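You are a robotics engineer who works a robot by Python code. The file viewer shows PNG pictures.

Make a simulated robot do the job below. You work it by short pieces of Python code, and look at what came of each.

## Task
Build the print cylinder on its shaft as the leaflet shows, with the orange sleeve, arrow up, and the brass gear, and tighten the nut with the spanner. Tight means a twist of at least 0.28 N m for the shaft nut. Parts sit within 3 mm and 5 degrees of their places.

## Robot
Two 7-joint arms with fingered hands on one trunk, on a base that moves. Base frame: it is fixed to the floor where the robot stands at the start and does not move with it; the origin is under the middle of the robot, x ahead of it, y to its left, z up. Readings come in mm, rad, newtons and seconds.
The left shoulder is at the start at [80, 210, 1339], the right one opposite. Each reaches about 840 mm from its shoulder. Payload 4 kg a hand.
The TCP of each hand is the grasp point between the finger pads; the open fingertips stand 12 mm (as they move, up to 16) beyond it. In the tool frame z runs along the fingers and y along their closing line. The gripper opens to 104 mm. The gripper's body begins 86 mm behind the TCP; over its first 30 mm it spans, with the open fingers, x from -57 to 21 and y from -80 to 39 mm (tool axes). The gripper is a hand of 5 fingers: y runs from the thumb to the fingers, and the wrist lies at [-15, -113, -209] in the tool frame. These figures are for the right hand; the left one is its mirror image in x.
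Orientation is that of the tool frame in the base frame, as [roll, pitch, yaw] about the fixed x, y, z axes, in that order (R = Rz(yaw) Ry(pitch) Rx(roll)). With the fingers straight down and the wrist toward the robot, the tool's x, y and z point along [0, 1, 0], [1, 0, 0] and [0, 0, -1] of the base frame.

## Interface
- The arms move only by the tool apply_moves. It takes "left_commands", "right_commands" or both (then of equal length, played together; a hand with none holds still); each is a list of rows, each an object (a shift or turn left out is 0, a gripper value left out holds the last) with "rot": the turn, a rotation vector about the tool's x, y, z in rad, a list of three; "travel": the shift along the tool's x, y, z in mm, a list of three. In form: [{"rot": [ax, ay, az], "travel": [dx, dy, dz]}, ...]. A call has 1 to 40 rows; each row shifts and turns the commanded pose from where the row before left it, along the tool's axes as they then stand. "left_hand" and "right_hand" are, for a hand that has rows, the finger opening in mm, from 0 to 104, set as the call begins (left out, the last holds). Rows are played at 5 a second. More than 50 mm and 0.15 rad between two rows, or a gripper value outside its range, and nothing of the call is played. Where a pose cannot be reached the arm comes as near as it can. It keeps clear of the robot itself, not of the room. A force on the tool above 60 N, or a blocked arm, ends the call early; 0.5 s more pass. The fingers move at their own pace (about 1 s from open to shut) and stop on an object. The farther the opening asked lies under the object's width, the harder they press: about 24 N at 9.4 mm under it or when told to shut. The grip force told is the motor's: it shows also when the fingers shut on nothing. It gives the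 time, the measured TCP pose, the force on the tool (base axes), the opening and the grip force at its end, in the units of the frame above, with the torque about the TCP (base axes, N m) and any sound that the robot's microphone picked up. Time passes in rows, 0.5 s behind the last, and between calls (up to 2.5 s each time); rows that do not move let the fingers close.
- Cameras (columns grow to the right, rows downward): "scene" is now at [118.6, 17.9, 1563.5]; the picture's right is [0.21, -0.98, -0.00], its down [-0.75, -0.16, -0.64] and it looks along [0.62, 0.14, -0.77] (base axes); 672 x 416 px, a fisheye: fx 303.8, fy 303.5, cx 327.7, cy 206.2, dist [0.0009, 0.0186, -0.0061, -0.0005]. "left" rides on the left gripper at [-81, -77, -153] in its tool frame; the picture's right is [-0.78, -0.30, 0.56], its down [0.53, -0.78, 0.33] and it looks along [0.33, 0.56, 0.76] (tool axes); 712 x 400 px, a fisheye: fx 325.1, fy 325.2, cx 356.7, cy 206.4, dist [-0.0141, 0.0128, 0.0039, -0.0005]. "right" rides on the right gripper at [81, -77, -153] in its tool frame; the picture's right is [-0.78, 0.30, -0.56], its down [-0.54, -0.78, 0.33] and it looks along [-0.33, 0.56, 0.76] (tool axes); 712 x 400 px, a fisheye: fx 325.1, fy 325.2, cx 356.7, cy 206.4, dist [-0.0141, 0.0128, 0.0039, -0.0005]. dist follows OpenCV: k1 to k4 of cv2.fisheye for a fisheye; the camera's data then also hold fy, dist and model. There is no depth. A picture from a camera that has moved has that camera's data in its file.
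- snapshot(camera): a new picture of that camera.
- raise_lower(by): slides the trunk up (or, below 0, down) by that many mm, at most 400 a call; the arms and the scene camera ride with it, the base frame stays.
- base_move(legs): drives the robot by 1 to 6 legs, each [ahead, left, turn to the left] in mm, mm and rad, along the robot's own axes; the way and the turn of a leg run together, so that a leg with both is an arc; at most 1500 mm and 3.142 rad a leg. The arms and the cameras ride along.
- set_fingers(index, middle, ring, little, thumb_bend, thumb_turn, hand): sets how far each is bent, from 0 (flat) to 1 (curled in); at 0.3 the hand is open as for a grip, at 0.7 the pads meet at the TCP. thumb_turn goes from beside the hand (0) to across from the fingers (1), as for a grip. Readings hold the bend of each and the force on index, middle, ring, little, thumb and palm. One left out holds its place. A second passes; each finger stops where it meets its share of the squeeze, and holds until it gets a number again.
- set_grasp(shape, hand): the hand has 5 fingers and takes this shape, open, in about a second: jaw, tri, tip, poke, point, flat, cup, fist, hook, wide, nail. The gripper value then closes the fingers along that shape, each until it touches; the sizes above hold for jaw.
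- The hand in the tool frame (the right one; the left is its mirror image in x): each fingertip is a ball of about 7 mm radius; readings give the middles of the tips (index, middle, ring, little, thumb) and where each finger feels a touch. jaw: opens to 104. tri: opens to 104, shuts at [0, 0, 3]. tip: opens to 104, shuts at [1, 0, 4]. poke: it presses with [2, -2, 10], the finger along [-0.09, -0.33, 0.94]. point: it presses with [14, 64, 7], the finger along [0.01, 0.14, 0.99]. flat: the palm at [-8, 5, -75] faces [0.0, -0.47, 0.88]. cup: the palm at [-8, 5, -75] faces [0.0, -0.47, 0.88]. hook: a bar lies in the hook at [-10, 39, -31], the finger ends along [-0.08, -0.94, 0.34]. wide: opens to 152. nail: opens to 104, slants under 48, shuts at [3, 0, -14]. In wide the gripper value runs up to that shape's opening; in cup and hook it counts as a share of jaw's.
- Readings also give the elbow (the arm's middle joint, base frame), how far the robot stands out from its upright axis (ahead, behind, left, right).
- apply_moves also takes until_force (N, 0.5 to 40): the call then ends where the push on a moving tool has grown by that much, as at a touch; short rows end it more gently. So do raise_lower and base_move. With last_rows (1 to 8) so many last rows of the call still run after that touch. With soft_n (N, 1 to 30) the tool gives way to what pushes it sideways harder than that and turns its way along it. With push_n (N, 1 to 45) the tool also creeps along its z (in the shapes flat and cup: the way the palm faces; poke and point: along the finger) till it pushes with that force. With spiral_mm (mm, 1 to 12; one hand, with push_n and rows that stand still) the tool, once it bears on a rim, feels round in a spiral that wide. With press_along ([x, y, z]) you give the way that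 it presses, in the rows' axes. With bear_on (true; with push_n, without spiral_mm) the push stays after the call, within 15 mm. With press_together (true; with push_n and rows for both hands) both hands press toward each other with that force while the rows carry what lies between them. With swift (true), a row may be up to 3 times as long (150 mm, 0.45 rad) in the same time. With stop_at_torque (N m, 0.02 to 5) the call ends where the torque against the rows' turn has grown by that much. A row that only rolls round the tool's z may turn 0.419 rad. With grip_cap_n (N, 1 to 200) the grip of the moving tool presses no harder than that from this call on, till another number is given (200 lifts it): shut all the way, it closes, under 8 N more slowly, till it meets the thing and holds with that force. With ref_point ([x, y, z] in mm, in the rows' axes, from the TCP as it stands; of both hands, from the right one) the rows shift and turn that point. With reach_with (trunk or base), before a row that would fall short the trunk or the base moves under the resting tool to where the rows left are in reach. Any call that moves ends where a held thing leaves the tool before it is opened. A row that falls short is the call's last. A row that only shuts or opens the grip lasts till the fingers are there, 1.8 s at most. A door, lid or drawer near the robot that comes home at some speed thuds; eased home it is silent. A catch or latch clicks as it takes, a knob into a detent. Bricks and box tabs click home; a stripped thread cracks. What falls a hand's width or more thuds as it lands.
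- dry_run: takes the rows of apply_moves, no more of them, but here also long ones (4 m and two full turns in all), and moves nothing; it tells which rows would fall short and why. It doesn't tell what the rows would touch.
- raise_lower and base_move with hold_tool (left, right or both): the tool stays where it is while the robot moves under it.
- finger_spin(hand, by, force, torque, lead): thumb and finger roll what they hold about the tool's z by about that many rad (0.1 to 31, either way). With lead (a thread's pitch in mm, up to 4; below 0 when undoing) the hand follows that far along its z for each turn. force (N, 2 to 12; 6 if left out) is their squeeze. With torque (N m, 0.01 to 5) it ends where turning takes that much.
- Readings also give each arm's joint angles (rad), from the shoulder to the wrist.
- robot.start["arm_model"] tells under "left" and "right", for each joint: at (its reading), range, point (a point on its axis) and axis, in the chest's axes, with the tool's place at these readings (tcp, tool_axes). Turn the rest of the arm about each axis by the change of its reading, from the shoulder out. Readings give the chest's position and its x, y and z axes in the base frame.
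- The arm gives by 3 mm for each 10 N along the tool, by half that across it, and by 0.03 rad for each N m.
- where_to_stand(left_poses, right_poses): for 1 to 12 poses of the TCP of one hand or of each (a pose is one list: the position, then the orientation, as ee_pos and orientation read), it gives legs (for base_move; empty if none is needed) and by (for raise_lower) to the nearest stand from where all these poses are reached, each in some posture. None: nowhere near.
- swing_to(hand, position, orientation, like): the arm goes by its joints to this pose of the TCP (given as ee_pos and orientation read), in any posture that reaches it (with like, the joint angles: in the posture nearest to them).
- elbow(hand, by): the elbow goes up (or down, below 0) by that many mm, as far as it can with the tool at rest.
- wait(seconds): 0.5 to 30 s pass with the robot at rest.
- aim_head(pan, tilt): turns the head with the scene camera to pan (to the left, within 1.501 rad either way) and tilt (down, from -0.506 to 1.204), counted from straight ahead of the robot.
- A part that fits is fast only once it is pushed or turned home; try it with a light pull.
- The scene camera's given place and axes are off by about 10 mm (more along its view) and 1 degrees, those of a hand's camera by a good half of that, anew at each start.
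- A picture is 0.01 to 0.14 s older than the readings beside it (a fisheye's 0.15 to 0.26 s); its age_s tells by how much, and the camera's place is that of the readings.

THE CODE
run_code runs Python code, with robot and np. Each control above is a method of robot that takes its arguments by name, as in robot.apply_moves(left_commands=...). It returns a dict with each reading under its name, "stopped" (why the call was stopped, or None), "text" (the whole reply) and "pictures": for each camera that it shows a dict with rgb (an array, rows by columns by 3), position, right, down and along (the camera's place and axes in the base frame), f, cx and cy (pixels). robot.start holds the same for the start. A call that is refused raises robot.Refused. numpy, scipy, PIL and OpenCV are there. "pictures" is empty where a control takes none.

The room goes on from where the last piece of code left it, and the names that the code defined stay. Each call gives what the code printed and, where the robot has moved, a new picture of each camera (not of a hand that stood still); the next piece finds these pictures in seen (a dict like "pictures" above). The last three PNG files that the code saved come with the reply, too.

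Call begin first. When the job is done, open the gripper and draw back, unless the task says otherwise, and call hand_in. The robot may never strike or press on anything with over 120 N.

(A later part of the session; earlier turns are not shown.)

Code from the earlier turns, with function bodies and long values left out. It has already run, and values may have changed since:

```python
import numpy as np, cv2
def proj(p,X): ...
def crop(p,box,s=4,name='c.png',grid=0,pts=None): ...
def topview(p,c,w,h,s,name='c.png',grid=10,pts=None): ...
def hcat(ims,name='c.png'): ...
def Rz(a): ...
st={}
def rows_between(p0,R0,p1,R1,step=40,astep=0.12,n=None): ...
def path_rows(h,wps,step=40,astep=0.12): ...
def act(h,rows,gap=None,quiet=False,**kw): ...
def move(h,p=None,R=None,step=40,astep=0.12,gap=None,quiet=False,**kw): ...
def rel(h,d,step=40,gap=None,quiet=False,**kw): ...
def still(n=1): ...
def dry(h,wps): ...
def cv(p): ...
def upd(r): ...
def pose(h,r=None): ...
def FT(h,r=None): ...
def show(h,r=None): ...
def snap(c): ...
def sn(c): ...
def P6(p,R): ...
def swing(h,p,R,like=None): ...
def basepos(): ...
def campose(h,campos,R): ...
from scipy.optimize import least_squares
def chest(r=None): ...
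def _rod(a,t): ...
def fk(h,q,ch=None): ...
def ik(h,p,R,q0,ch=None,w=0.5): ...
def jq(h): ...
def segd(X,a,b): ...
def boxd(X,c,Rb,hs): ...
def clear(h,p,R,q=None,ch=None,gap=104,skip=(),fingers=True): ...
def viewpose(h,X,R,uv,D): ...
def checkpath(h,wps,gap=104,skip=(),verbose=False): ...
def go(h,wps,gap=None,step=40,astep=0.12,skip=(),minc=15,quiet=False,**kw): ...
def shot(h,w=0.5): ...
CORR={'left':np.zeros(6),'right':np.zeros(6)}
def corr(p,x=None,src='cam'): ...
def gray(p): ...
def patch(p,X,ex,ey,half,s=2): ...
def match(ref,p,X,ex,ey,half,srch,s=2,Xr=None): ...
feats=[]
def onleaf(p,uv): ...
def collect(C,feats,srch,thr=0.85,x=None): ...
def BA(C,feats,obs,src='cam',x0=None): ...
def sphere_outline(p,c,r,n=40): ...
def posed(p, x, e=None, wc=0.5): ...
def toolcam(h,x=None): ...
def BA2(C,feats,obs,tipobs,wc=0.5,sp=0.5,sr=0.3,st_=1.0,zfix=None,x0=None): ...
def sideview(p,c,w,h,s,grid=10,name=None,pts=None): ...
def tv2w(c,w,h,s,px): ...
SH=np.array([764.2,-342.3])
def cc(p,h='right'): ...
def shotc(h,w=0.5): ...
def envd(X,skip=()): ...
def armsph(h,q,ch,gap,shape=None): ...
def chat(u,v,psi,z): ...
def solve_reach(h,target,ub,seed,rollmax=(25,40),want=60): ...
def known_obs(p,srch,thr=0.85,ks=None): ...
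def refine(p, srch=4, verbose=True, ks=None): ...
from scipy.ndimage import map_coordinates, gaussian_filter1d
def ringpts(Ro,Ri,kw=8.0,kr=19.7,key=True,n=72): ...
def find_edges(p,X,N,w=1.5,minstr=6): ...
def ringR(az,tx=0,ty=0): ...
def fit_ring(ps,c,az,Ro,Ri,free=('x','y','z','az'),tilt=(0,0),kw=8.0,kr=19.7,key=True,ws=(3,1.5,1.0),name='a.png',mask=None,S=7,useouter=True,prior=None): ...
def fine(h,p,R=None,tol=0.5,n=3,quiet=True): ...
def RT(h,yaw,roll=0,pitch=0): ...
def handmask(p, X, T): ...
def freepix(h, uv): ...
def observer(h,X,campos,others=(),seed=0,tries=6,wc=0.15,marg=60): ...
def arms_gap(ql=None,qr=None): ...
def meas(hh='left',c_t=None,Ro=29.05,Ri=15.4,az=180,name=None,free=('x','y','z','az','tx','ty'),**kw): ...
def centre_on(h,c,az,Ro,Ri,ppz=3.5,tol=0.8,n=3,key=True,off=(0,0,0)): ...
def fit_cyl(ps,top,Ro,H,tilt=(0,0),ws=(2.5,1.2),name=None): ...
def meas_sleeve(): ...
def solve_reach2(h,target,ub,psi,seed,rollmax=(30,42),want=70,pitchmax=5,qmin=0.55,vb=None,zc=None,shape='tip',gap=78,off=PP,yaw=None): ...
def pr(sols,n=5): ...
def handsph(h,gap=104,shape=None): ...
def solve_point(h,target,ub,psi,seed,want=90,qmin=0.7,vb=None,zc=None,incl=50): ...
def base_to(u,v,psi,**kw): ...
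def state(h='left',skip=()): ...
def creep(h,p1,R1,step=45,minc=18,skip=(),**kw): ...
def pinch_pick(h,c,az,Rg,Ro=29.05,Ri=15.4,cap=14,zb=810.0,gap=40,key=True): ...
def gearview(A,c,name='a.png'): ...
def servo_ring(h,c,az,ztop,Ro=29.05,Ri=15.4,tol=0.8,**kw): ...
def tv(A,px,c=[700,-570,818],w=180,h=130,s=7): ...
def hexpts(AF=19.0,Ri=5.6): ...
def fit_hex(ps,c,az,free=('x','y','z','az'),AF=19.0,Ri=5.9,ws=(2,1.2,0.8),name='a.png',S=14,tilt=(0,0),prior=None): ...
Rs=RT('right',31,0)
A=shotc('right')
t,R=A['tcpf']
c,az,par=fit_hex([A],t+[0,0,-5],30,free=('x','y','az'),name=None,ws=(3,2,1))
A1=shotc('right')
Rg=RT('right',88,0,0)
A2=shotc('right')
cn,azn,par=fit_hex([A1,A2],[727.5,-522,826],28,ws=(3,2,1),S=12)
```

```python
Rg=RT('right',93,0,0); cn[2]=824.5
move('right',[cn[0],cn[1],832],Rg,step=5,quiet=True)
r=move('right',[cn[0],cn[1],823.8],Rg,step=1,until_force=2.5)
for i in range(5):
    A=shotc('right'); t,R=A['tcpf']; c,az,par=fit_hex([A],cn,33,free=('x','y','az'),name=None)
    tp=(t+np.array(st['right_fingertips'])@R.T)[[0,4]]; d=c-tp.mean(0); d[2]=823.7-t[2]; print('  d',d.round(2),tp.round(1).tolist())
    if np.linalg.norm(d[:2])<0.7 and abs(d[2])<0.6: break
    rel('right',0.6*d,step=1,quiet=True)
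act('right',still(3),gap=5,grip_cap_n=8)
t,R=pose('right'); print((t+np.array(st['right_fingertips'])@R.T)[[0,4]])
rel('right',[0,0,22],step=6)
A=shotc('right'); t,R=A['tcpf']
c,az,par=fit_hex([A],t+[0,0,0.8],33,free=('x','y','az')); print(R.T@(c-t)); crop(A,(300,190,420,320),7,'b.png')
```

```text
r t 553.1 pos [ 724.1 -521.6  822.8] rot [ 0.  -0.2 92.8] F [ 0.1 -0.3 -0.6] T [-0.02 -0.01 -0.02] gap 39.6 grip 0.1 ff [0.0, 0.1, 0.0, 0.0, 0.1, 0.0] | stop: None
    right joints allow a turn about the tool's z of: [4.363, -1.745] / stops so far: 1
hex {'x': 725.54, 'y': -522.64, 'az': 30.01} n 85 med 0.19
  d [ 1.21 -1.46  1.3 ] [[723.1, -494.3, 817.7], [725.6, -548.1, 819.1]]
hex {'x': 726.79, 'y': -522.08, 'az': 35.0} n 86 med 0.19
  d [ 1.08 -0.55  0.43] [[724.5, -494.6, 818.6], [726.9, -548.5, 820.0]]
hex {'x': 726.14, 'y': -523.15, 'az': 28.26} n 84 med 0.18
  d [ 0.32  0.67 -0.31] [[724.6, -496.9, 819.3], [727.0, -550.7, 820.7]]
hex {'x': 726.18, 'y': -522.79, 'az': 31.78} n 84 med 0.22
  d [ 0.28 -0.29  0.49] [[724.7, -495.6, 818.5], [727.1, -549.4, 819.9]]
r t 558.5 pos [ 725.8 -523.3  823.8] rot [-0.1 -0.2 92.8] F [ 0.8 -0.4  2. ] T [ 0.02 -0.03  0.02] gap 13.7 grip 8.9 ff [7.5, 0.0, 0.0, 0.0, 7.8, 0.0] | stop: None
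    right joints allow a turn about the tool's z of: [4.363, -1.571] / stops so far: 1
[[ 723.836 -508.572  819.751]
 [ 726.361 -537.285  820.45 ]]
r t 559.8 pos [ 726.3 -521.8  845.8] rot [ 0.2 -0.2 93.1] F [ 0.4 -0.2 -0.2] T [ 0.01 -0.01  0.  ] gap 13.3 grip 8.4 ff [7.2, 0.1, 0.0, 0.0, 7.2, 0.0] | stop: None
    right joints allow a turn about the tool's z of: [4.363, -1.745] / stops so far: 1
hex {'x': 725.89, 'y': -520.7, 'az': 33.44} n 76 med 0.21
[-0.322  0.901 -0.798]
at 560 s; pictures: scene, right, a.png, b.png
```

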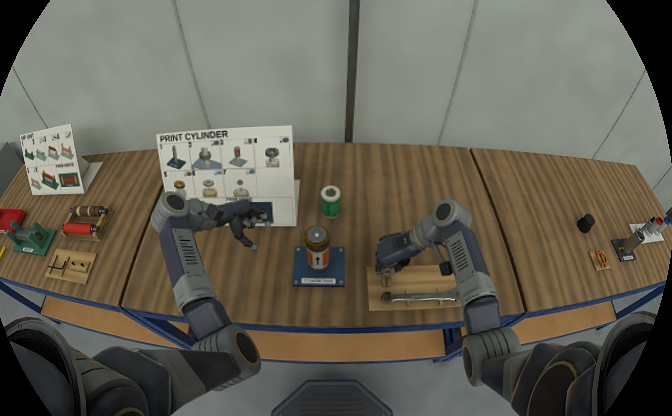

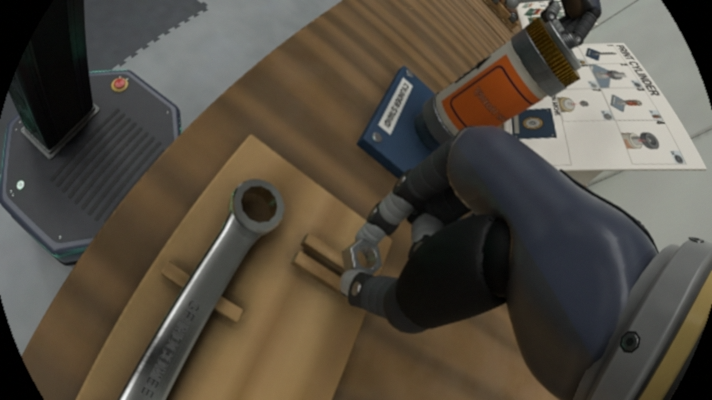

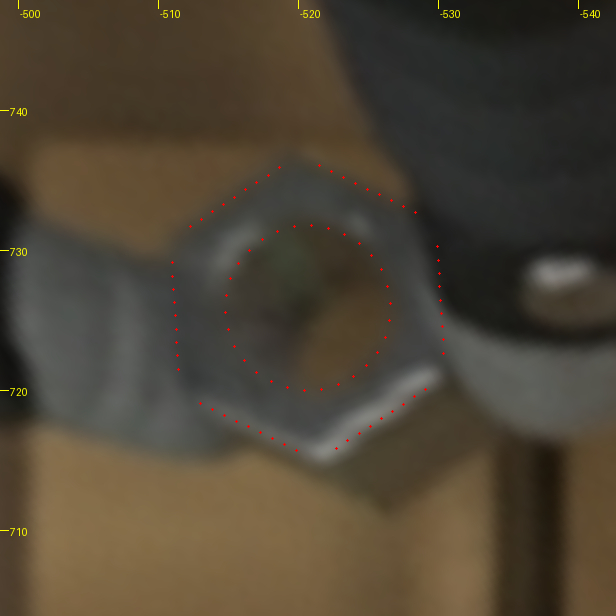

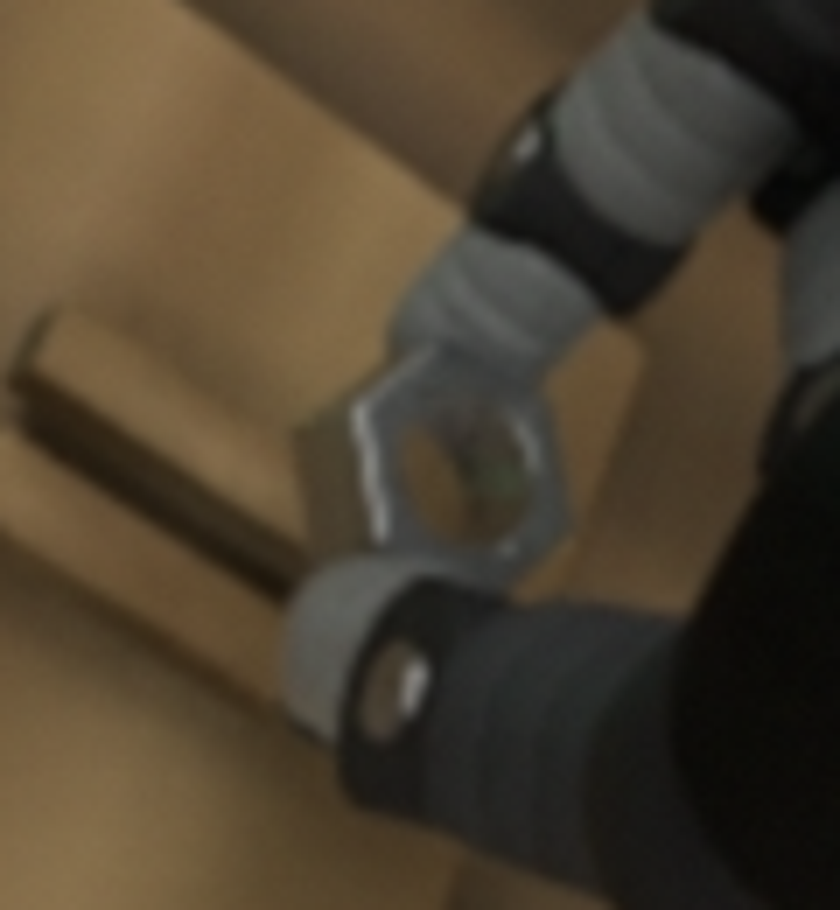

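```python
KS=[0,1,2,3,4,5,6,7,8,10,27]
_ref0=refine
def refine(p,srch=3,verbose=True,ks=None):
    o=known_obs(p,srch,0.88,ks); x=CORR[p['h']]
    for it in range(3):
        if len(o)<3:
            if verbose: print('refine: only',len(o))
            return p
        X=np.array([feats[k][0] for k,uv in o]); U=np.array([uv for k,uv in o])
        s=least_squares(lambda e:np.r_[(proj(posed(p,x,e),X)-U).ravel()/0.25,e/np.array([.6,.6,.6,.3,.3,.3])],np.zeros(6),loss='cauchy',f_scale=2)
        e=np.linalg.norm(s.fun[:-6].reshape(-1,2),axis=1)*0.25
        if e.max()<0.8: break
        o=[a for a,b in zip(o,e) if b<e.max()]
    if verbose: print('refine n',len(o),'e',s.x.round(2),'px',(np.sqrt(np.mean(s.fun[:-6]**2))*0.25).round(2))
    return posed(p,x,s.x)
Rp=RT('right',15,0,0)
go('right',[([735,-520,1000],RT('right',55,0)),([*SH,1020],Rp)],step=25,astep=0.08,skip=('table',)); state('right')
move('right',[*SH,997],Rp,step=8,quiet=True); print(arms_gap())
nut_t=np.array([-0.3,0.9,-0.8])
def meas_nut(az=15,name='a.png',free=('x','y','z','az','tx','ty'),c0=None,**kw):
    b=refine(shotc('left')); a=refine(shotc('right',0)); t,R=a['tcpf']
    c,az,par=fit_hex([a,b],t+R@nut_t if c0 is None else c0,az,free=free,name=name,**kw)
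    print('   off',(c[:2]-SH).round(2),'tcp',t.round(1),'in tool',(R.T@(c-t)).round(1)); return c,az,par,a,b
c,az,par,Ba,Bb=meas_nut(); sideview(Bb,[*SH,985],70,60,13,name='b.png')
```

```text
r t 564.4 pos [ 765.4 -338.4 1020.7] rot [-0.3 -0.3 15.1] F [0.  0.1 0. ] T [-0.02 -0.04  0.01] gap 13.3 grip 7.9 ff [7.1, 0.0, 0.0, 0.0, 7.1, 0.0] | stop: None
    right joints allow a turn about the tool's z of: [2.443, -2.618] / stops so far: 1
   q [-0.16  0.55 -0.59  1.6  -0.01 -1.48  0.5 ] elbow [ 485. -580. 1076.] wrist [ 654. -382. 1230.] chest z 1340 {'table': 229, 'wall': 468, 'leaflet': 198, 'strut': 224, 'shaft': 29, 'stack': 36, 'green': 193}
68.0
refine n 5 e [ 0.18  0.13 -0.36  0.11 -0.08 -0.05] px 0.12
refine n 8 e [ 0.37  0.51 -0.52  0.04 -0.02 -0.27] px 0.22
hex {'x': 763.31, 'y': -345.46, 'z': 997.21, 'az': 16.02, 'tx': -0.78, 'ty': -1.58} n 143 med 0.18
   off [-0.89 -3.16] tcp [ 763.  -345.9  996.1] in tool [ 0.3  0.4 -1.1]
at 567 s; pictures: scene, right, a.png, b.png
```

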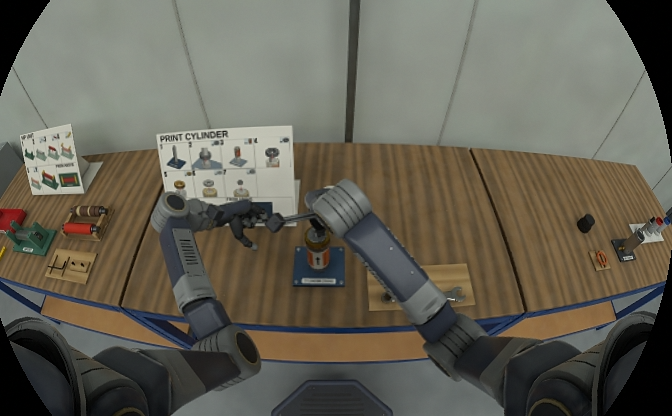

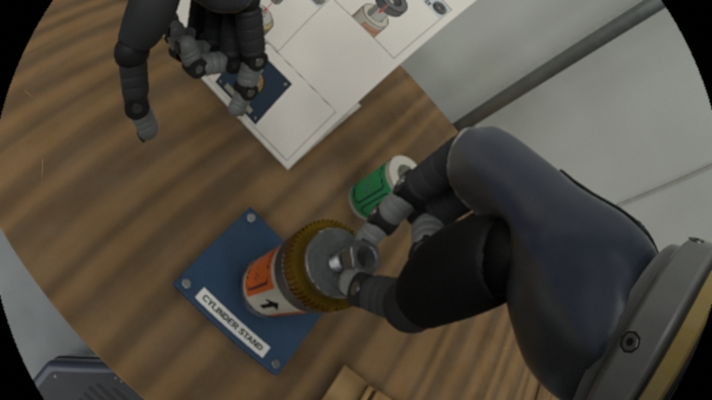

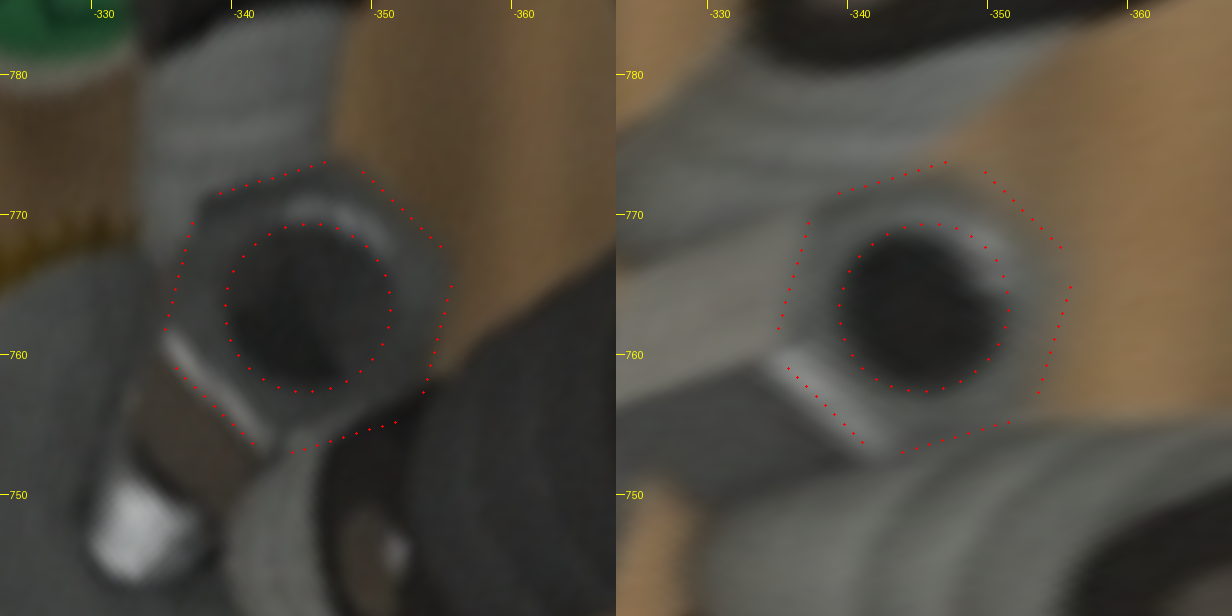

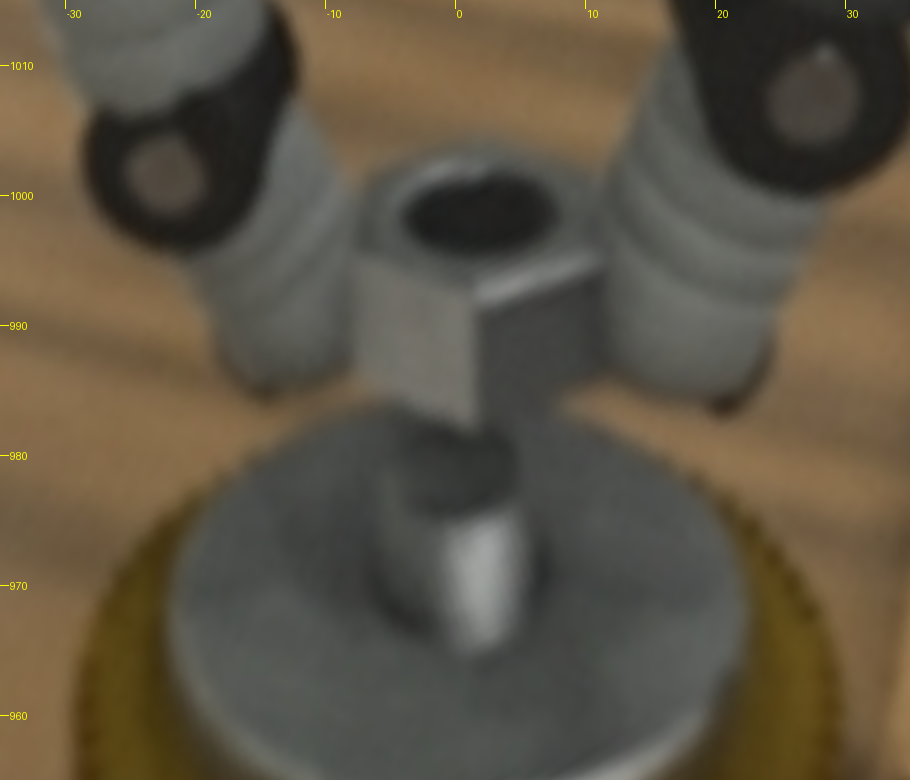

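```python
nut_t=np.array([0.2,0.5,-1.1])
rel('right',[SH[0]-c[0],0.85*(SH[1]-c[1]),992-c[2]],step=2,until_force=3,quiet=True)
for i in range(7):
    c,az,par,Ba,Bb=meas_nut(); d=SH-c[:2]
    if np.linalg.norm(d)<0.5: break
    rel('right',[0.6*d[0],0.6*d[1],0.5*(992-c[2])],step=1,quiet=True)
if np.linalg.norm(d)<0.8:
    r=rel('right',[0,0,-6],step=0.4,until_force=2.0)
    c,az,par,Ba,Bb=meas_nut(); show('right')
sideview(Bb,[*SH,985],70,60,13,name='b.png')
```

```text
refine n 5 e [ 0.15  0.14 -0.34  0.1  -0.06 -0.02] px 0.12
refine n 8 e [ 0.22  0.13 -0.52  0.05 -0.05 -0.25] px 0.21
hex {'x': 763.63, 'y': -342.49, 'z': 992.07, 'az': 16.38, 'tx': 0.0, 'ty': -1.26} n 155 med 0.19
   off [-0.57 -0.19] tcp [ 763.4 -343.   990.6] in tool [ 0.5  0.3 -1.4]
refine n 5 e [ 0.2   0.1  -0.34  0.1  -0.08 -0.04] px 0.12
refine n 8 e [ 1.05  0.43  0.22  0.07 -0.13 -0.03] px 0.22
hex {'x': 764.91, 'y': -343.15, 'z': 992.38, 'az': 16.45, 'tx': 0.19, 'ty': -0.77} n 150 med 0.18
   off [ 0.71 -0.85] tcp [ 764.7 -343.7  991. ] in tool [ 0.4  0.4 -1.4]
refine n 5 e [ 0.15  0.17 -0.24  0.09 -0.09 -0.04] px 0.12
refine n 8 e [-0.12  0.08 -0.78  0.03  0.02 -0.39] px 0.2
hex {'x': 764.93, 'y': -342.55, 'z': 991.85, 'az': 16.41, 'tx': 0.17, 'ty': -0.81} n 146 med 0.15
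   off [ 0.73 -0.25] tcp [ 764.7 -343.   990.5] in tool [ 0.4  0.3 -1.4]
refine n 5 e [ 0.14  0.14 -0.32  0.1  -0.07 -0.04] px 0.12
refine n 8 e [ 0.24 -0.6  -1.92 -0.1   0.01 -0.29] px 0.22
hex {'x': 764.02, 'y': -341.97, 'z': 991.09, 'az': 16.45, 'tx': 0.45, 'ty': -0.52} n 148 med 0.12
   off [-0.18  0.33] tcp [ 763.6 -342.5  989.9] in tool [ 0.4  0.6 -1.2]
r t 574.2 pos [ 764.2 -342.4  987.9] rot [ 0.2  0.1 14.9] F [-0.3 -1.3 -0.2] T [-0.02 -0.02  0.02] gap 14.1 grip 8.2 ff [7.3, 0.0, 0.0, 0.1, 7.4, 0.1] | stop: stopped in row 12 (right hand): the force on the tool changed by as much as was asked; the commanded pose now lies on the row's line, as far along as the tool got
    right joints allow a turn about the tool's z of: [2.269, -2.618] / stops so far: 1 / stopped in row 12 (right hand): the force on the tool changed by as much as was asked; the commanded pose now lies on the row's line, as far along as the tool got
refine n 5 e [ 0.64  0.32 -0.12  0.08 -0.15 -0.01] px 0.11
refine n 8 e [-0.02 -0.5  -0.54 -0.02 -0.02 -0.26] px 0.25
hex {'x': 764.35, 'y': -342.89, 'z': 988.21, 'az': 18.94, 'tx': -1.14, 'ty': -3.24} n 147 med 0.16
   off [ 0.15 -0.59] tcp [ 764.  -342.5  987. ] in tool [-0.4  0.2 -1.2]
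r t 574.8 pos [ 764.2 -342.4  988. ] rot [ 0.2  0.1 14.9] F [-0.2 -1.   0. ] T [-0.01 -0.02  0.01] gap 14.1 grip 8.3 ff [7.3, 0.0, 0.1, 0.0, 7.4, 0.0] | stop: None
    stops so far: 1
at 575 s; pictures: scene, right, a.png, b.png
```

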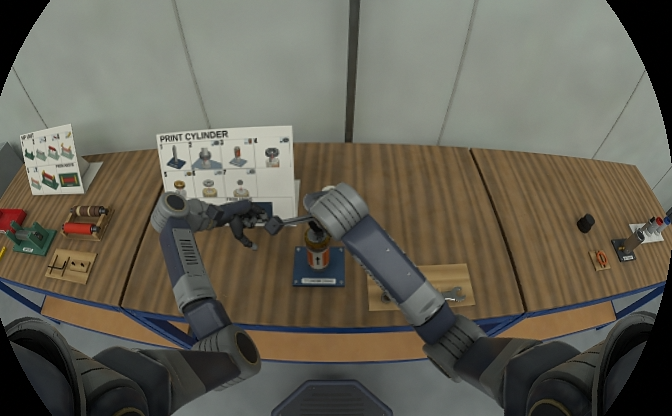

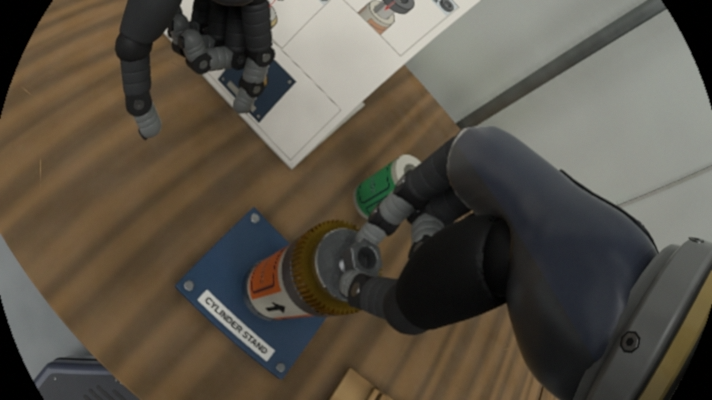

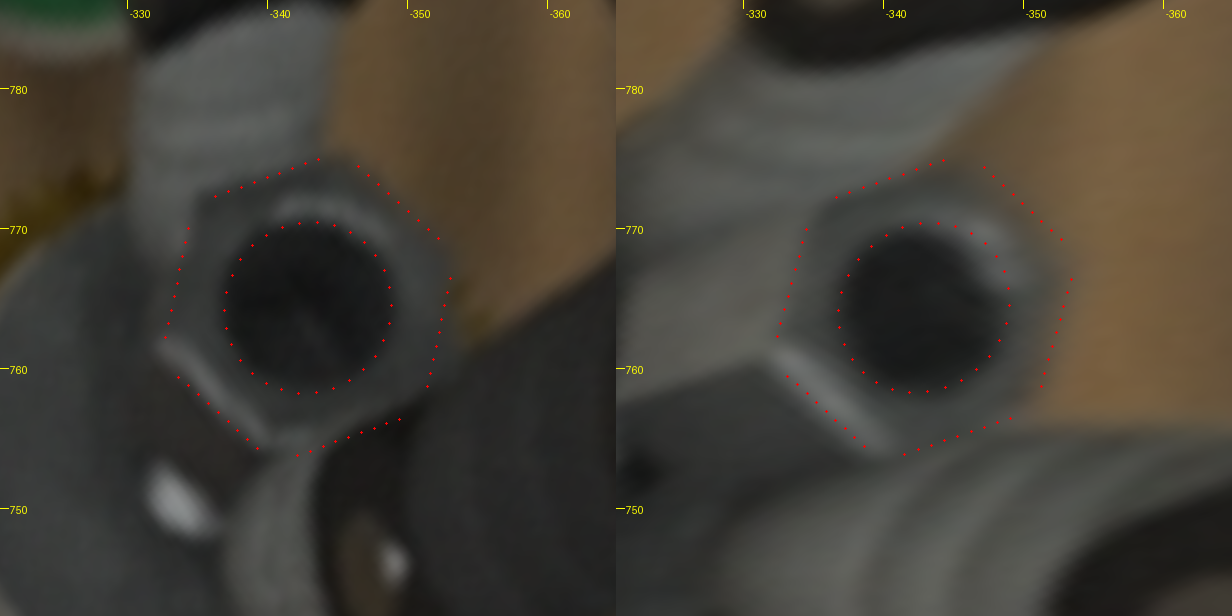

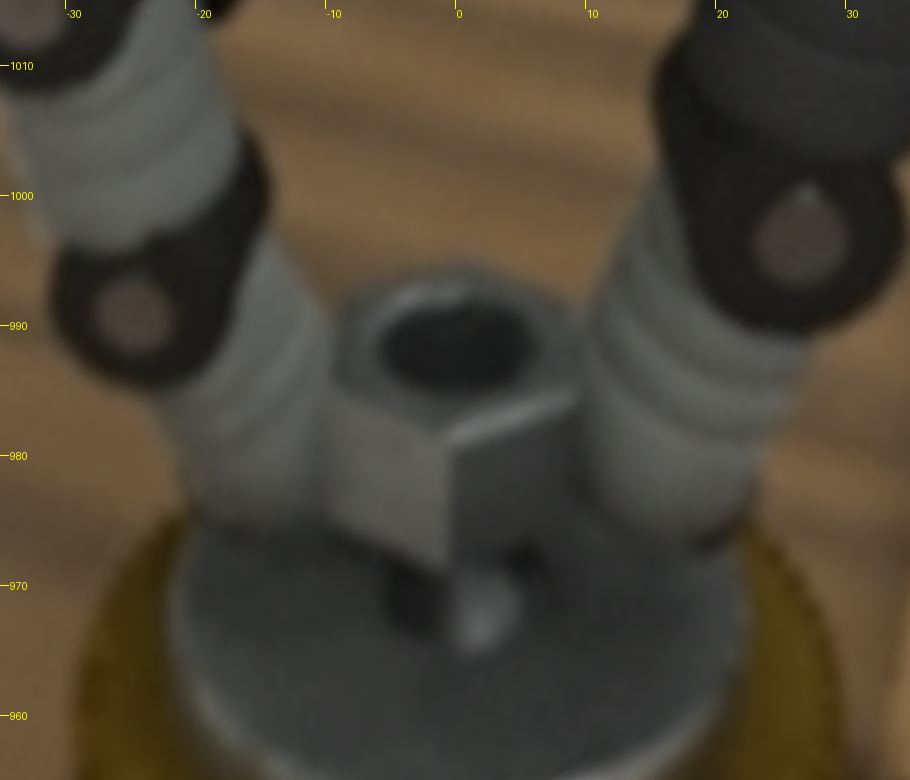

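```python
rel('left',[0,35,0],step=15,quiet=True)
rel('right',[0,0,-0.8],step=0.4,quiet=True); show('right')
r=upd(robot.finger_spin(hand='right',by=3.1,force=6,torque=0.05,lead=1.75)); show('right'); print(st['right_fingertips'])
Bb=refine(shotc('left')); Ba=refine(shotc('right',0))
hcat([sideview(Bb,[*SH,980],60,50,11),topview(Ba,[*SH,987],50,50,11,None)],'b.png')
```

```text
r t 576.9 pos [ 764.4 -342.5  988. ] rot [ 0.2  0.1 14.9] F [ 2.2 -2.5  0.8] T [ 0.01 -0.01  0.01] gap 14.0 grip 8.1 ff [7.3, 0.1, 0.0, 0.0, 7.0, 0.0] | stop: None
    right joints allow a turn about the tool's z of: [2.269, -2.618] / stops so far: 1
r t 587.7 pos [ 762.9 -343.6  987.4] rot [ 0.2  0.1 14.9] F [-0.2 -1.  -0.5] T [0.04 0.01 0.  ] gap 20.9 grip 0.1 ff [0.0, 0.0, 0.0, 0.0, 0.0, 0.0] | stop: None
    stops so far: 1 / fingers rolled: 3.229 / strokes: 5
[[6.0, 18.0, 4.1], [-9.3, -3.0, -51.2], [-25.1, -6.1, -59.1], [-36.5, -6.7, -64.7], [-5.0, -17.2, 2.4]]
refine n 6 e [ 0.26 -0.11 -0.01  0.04 -0.18 -0.19] px 0.19
refine n 9 e [ 1.17  0.96 -0.69  0.02 -0.07 -0.09] px 0.21
at 588 s; pictures: scene, right, left, b.png
```

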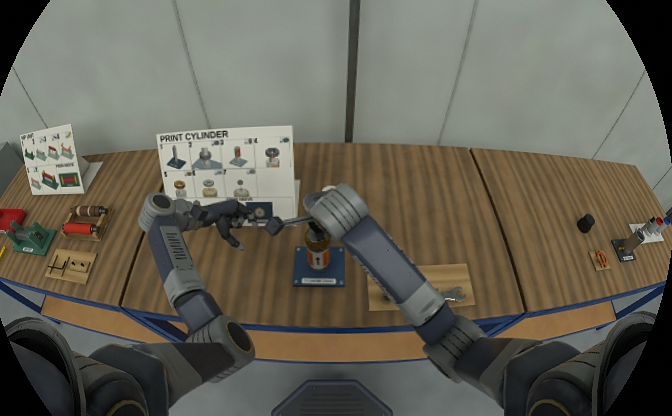

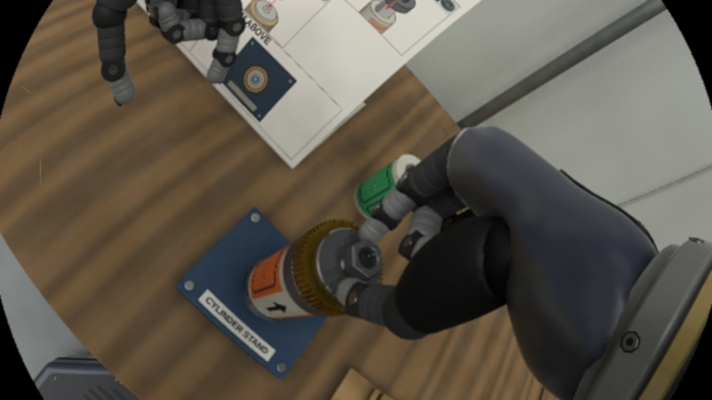

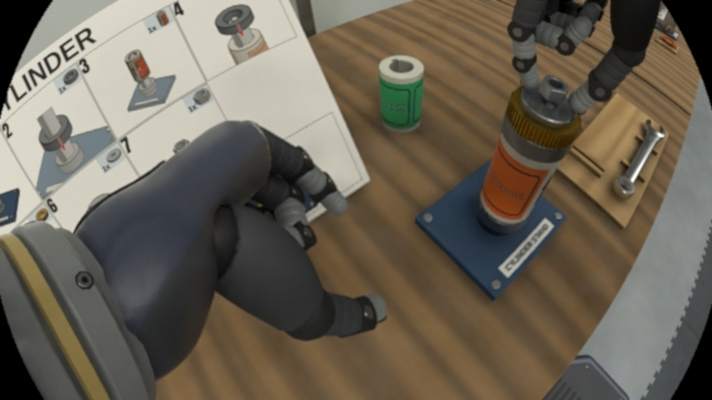

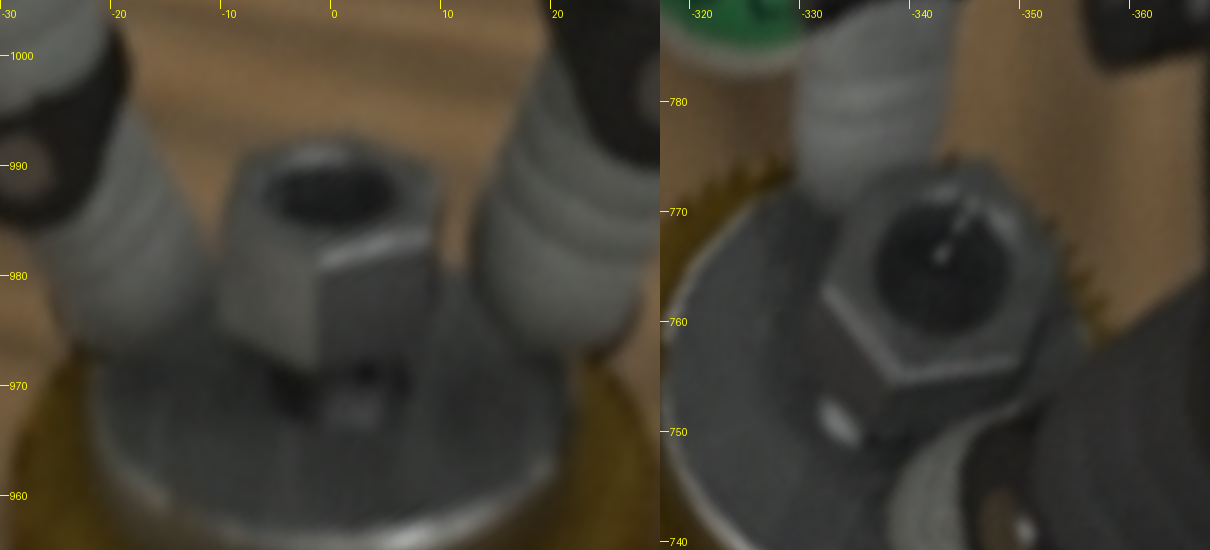

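```python
def best_hex(ps,c,free=('x','y','z','az','tx','ty'),name='a.png'):
    # scans the turn first
    sc=[]
    for a in range(0,60,3):
        P,N=hexpts(19,0); R=Rz(a); s=0
        for p in ps:
            uv,ok,g=find_edges(p,np.array(c)+P@R.T,N@R.T,0.6,0); s+=np.minimum(g,25).sum()
        sc.append(s)
    return fit_hex(ps,c,3*int(np.argmax(sc)),free=free,name=name,ws=(1.5,1,0.8))
c,az,par=best_hex([Ba,Bb],[*SH,987.5],name=None)
p,R=pose('right'); rel('right',[0.7*(SH[0]-p[0]),0.7*(SH[1]-p[1]),-0.5],step=1,quiet=True)
r=upd(robot.finger_spin(hand='right',by=6.3,force=6,torque=0.05,lead=1.75)); show('right')
Bb=refine(shotc('left')); Ba=refine(shotc('right',0))
c,az,par=best_hex([Ba,Bb],[*SH,c[2]-1.2])
hcat([sideview(Bb,[*SH,980],60,50,11),topview(Ba,[*SH,c[2]],50,50,11,None)],'b.png')
```

```text
hex {'x': 764.22, 'y': -342.58, 'z': 987.47, 'az': 9.41, 'tx': -1.16, 'ty': -2.85} n 137 med 0.13
r t 609.6 pos [ 763.2 -342.7  985.9] rot [ 0.2  0.1 14.9] F [-0.4  0.5  0.2] T [0.02 0.02 0.  ] gap 18.0 grip 0.1 ff [0.1, 0.0, 0.0, 0.0, 0.0, 0.1] | stop: None
    stops so far: 1 / fingers rolled: 6.37 / strokes: 9
refine n 6 e [ 0.28 -0.2  -0.14  0.03 -0.16 -0.16] px 0.15
refine n 9 e [ 0.72  0.7  -1.6   0.   -0.04 -0.17] px 0.21
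hex {'x': 764.44, 'y': -343.04, 'z': 984.86, 'az': 23.52, 'tx': -0.93, 'ty': -3.73} n 127 med 0.18
at 610 s; pictures: scene, right, a.png, b.png
```

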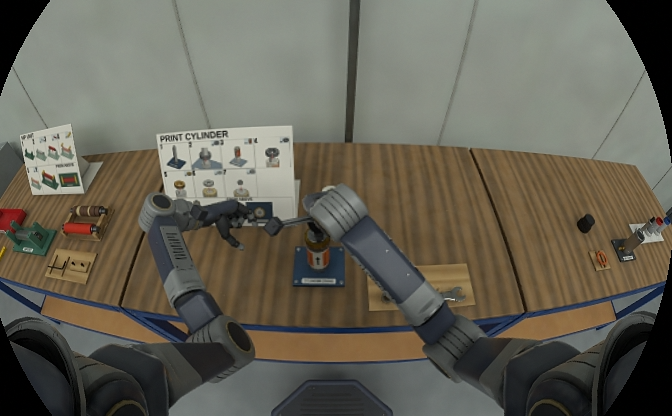

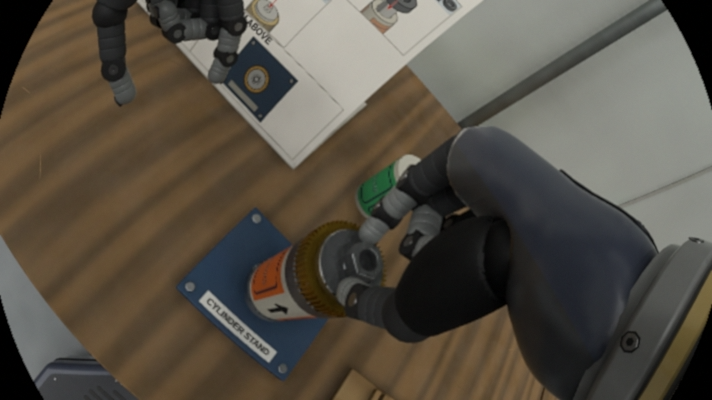

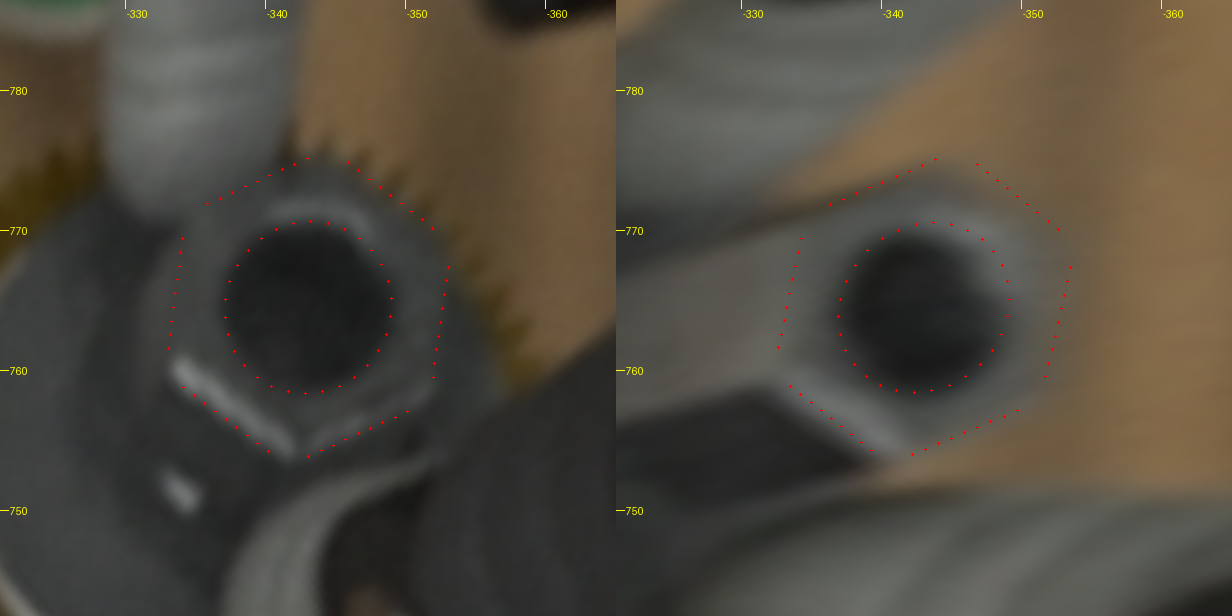

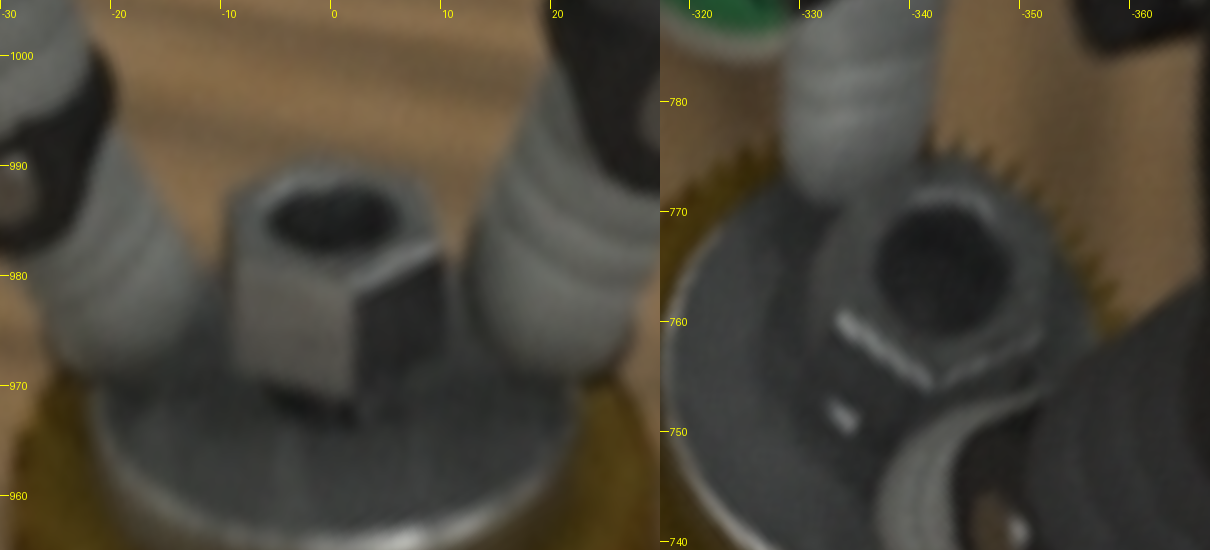

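```python
p,R=pose('right'); rel('right',[0.7*(SH[0]-p[0]),0.7*(SH[1]-p[1]),-0.6],step=1,quiet=True)
r=upd(robot.finger_spin(hand='right',by=12.5,force=6,torque=0.05,lead=1.75)); show('right')
Bb=refine(shotc('left')); Ba=refine(shotc('right',0))
c,az,par=best_hex([Ba,Bb],[*SH,c[2]-4],free=('x','y','z','az'))
hcat([sideview(Bb,[*SH,975],60,50,11),topview(Ba,[*SH,c[2]],50,50,11,None)],'b.png')
```

```text
r t 637.2 pos [ 764.5 -341.3  982. ] rot [ 0.1 -0.  14.9] F [-1.1  0.3  2.3] T [-0.   -0.04  0.02] gap 30.2 grip 0.0 ff [3.8, 0.0, 0.0, 0.0, 0.0, 0.0] | stop: the twist at the wrist rose to the torque asked for
    stops so far: 1 / fingers rolled: 9.215 / strokes: 12 / stopped: the twist at the wrist rose to the torque asked for
refine n 6 e [ 0.41  0.12  0.4  -0.01 -0.26 -0.15] px 0.16
refine n 9 e [ 0.5  -0.2  -0.45 -0.01 -0.07 -0.48] px 0.22
hex {'x': 763.53, 'y': -340.95, 'z': 981.41, 'az': 5.32} n 74 med 0.31
at 638 s; pictures: scene, a.png, b.png
```

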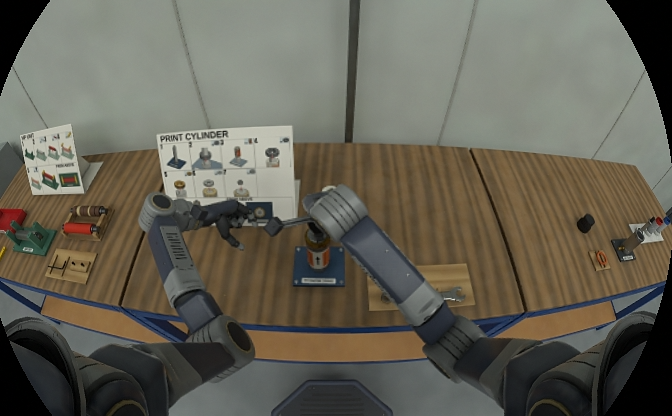

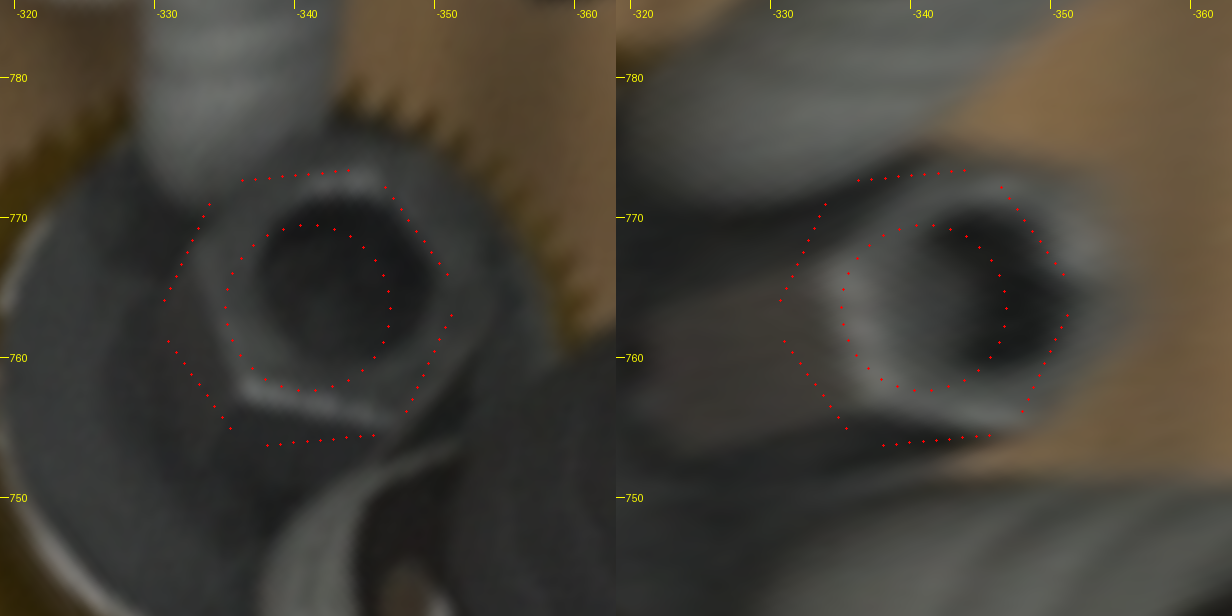

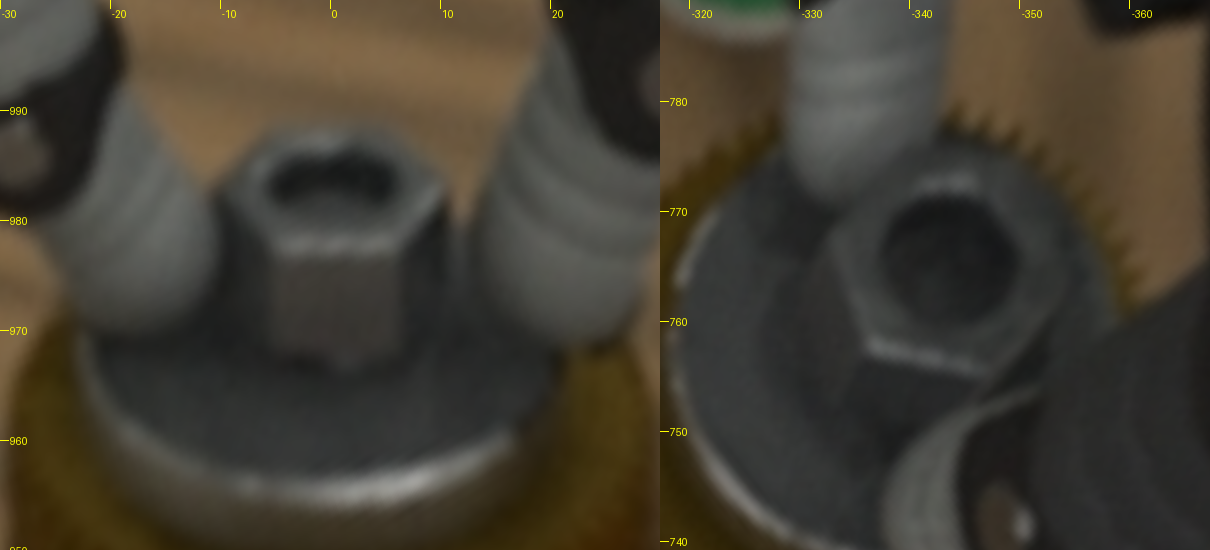

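```python
def nut_state(z0,name='a.png'):
    global Ba,Bb
    Bb=refine(shotc('left'),verbose=False); Ba=refine(shotc('right',0),verbose=False)
    best=None
    for z in np.arange(z0-3,z0+3.1,0.5):
        for a in range(0,60,4):
            P,N=hexpts(19,5.9); R=Rz(a); s=0
            for p in (Ba,Bb):
                X=np.array([*SH,z])+P@R.T; Nn=N@R.T; im=p['rgb'].astype(np.float32)
                u1=proj(p,X+0.5*Nn); u0=proj(p,X-0.5*Nn)
                g=np.linalg.norm([map_coordinates(im[...,k],[u1[:,1],u1[:,0]],order=1)-map_coordinates(im[...,k],[u0[:,1],u0[:,0]],order=1) for k in range(3)],axis=0)
                s+=np.minimum(g,25).sum()
            if best is None or s>best[0]: best=(s,z,a)
    c,az,par=fit_hex([Ba,Bb],[*SH,best[1]],best[2],free=('x','y','z','az'),name=name,ws=(1,0.8),prior={'x':(SH[0],0.15),'y':(SH[1],0.15)},S=11)
    return c,az
c,az=nut_state(983,None)
p,R=pose('right'); rel('right',[0.7*(SH[0]-p[0]),0.7*(SH[1]-p[1]),1.6],step=1)
r=upd(robot.finger_spin(hand='right',by=9.4,force=6,torque=0.06,lead=0.1)); show('right')
c,az=nut_state(c[2]-2)
hcat([sideview(Bb,[*SH,975],60,50,11),topview(Ba,[*SH,c[2]],50,50,11,None)],'b.png')
```

```text
hex {'x': 764.18, 'y': -342.96, 'z': 982.92, 'az': 49.58} n 133 med 0.19
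r t 639.1 pos [ 765.1 -343.   982.9] rot [ 0.1  0.2 14.9] F [ 1.  -0.2  0.6] T [-0.   -0.01  0.02] gap 26.0 grip 0.0 ff [0.4, 0.0, 0.1, 0.1, 0.0, 0.0] | stop: None
    right joints allow a turn about the tool's z of: [2.269, -2.618] / stops so far: 1
r t 667.5 pos [ 764.8 -343.3  982.5] rot [ 0.1  0.2 14.9] F [-0.9 -0.1  0.3] T [0.02 0.01 0.  ] gap 30.0 grip 0.0 ff [0.0, 0.0, 0.1, 0.0, 0.5, 0.1] | stop: None
    stops so far: 1 / fingers rolled: 9.442 / strokes: 13
hex {'x': 764.26, 'y': -343.01, 'z': 982.82, 'az': 49.09} n 143 med 0.26
at 668 s; pictures: scene, right, a.png, b.png
```

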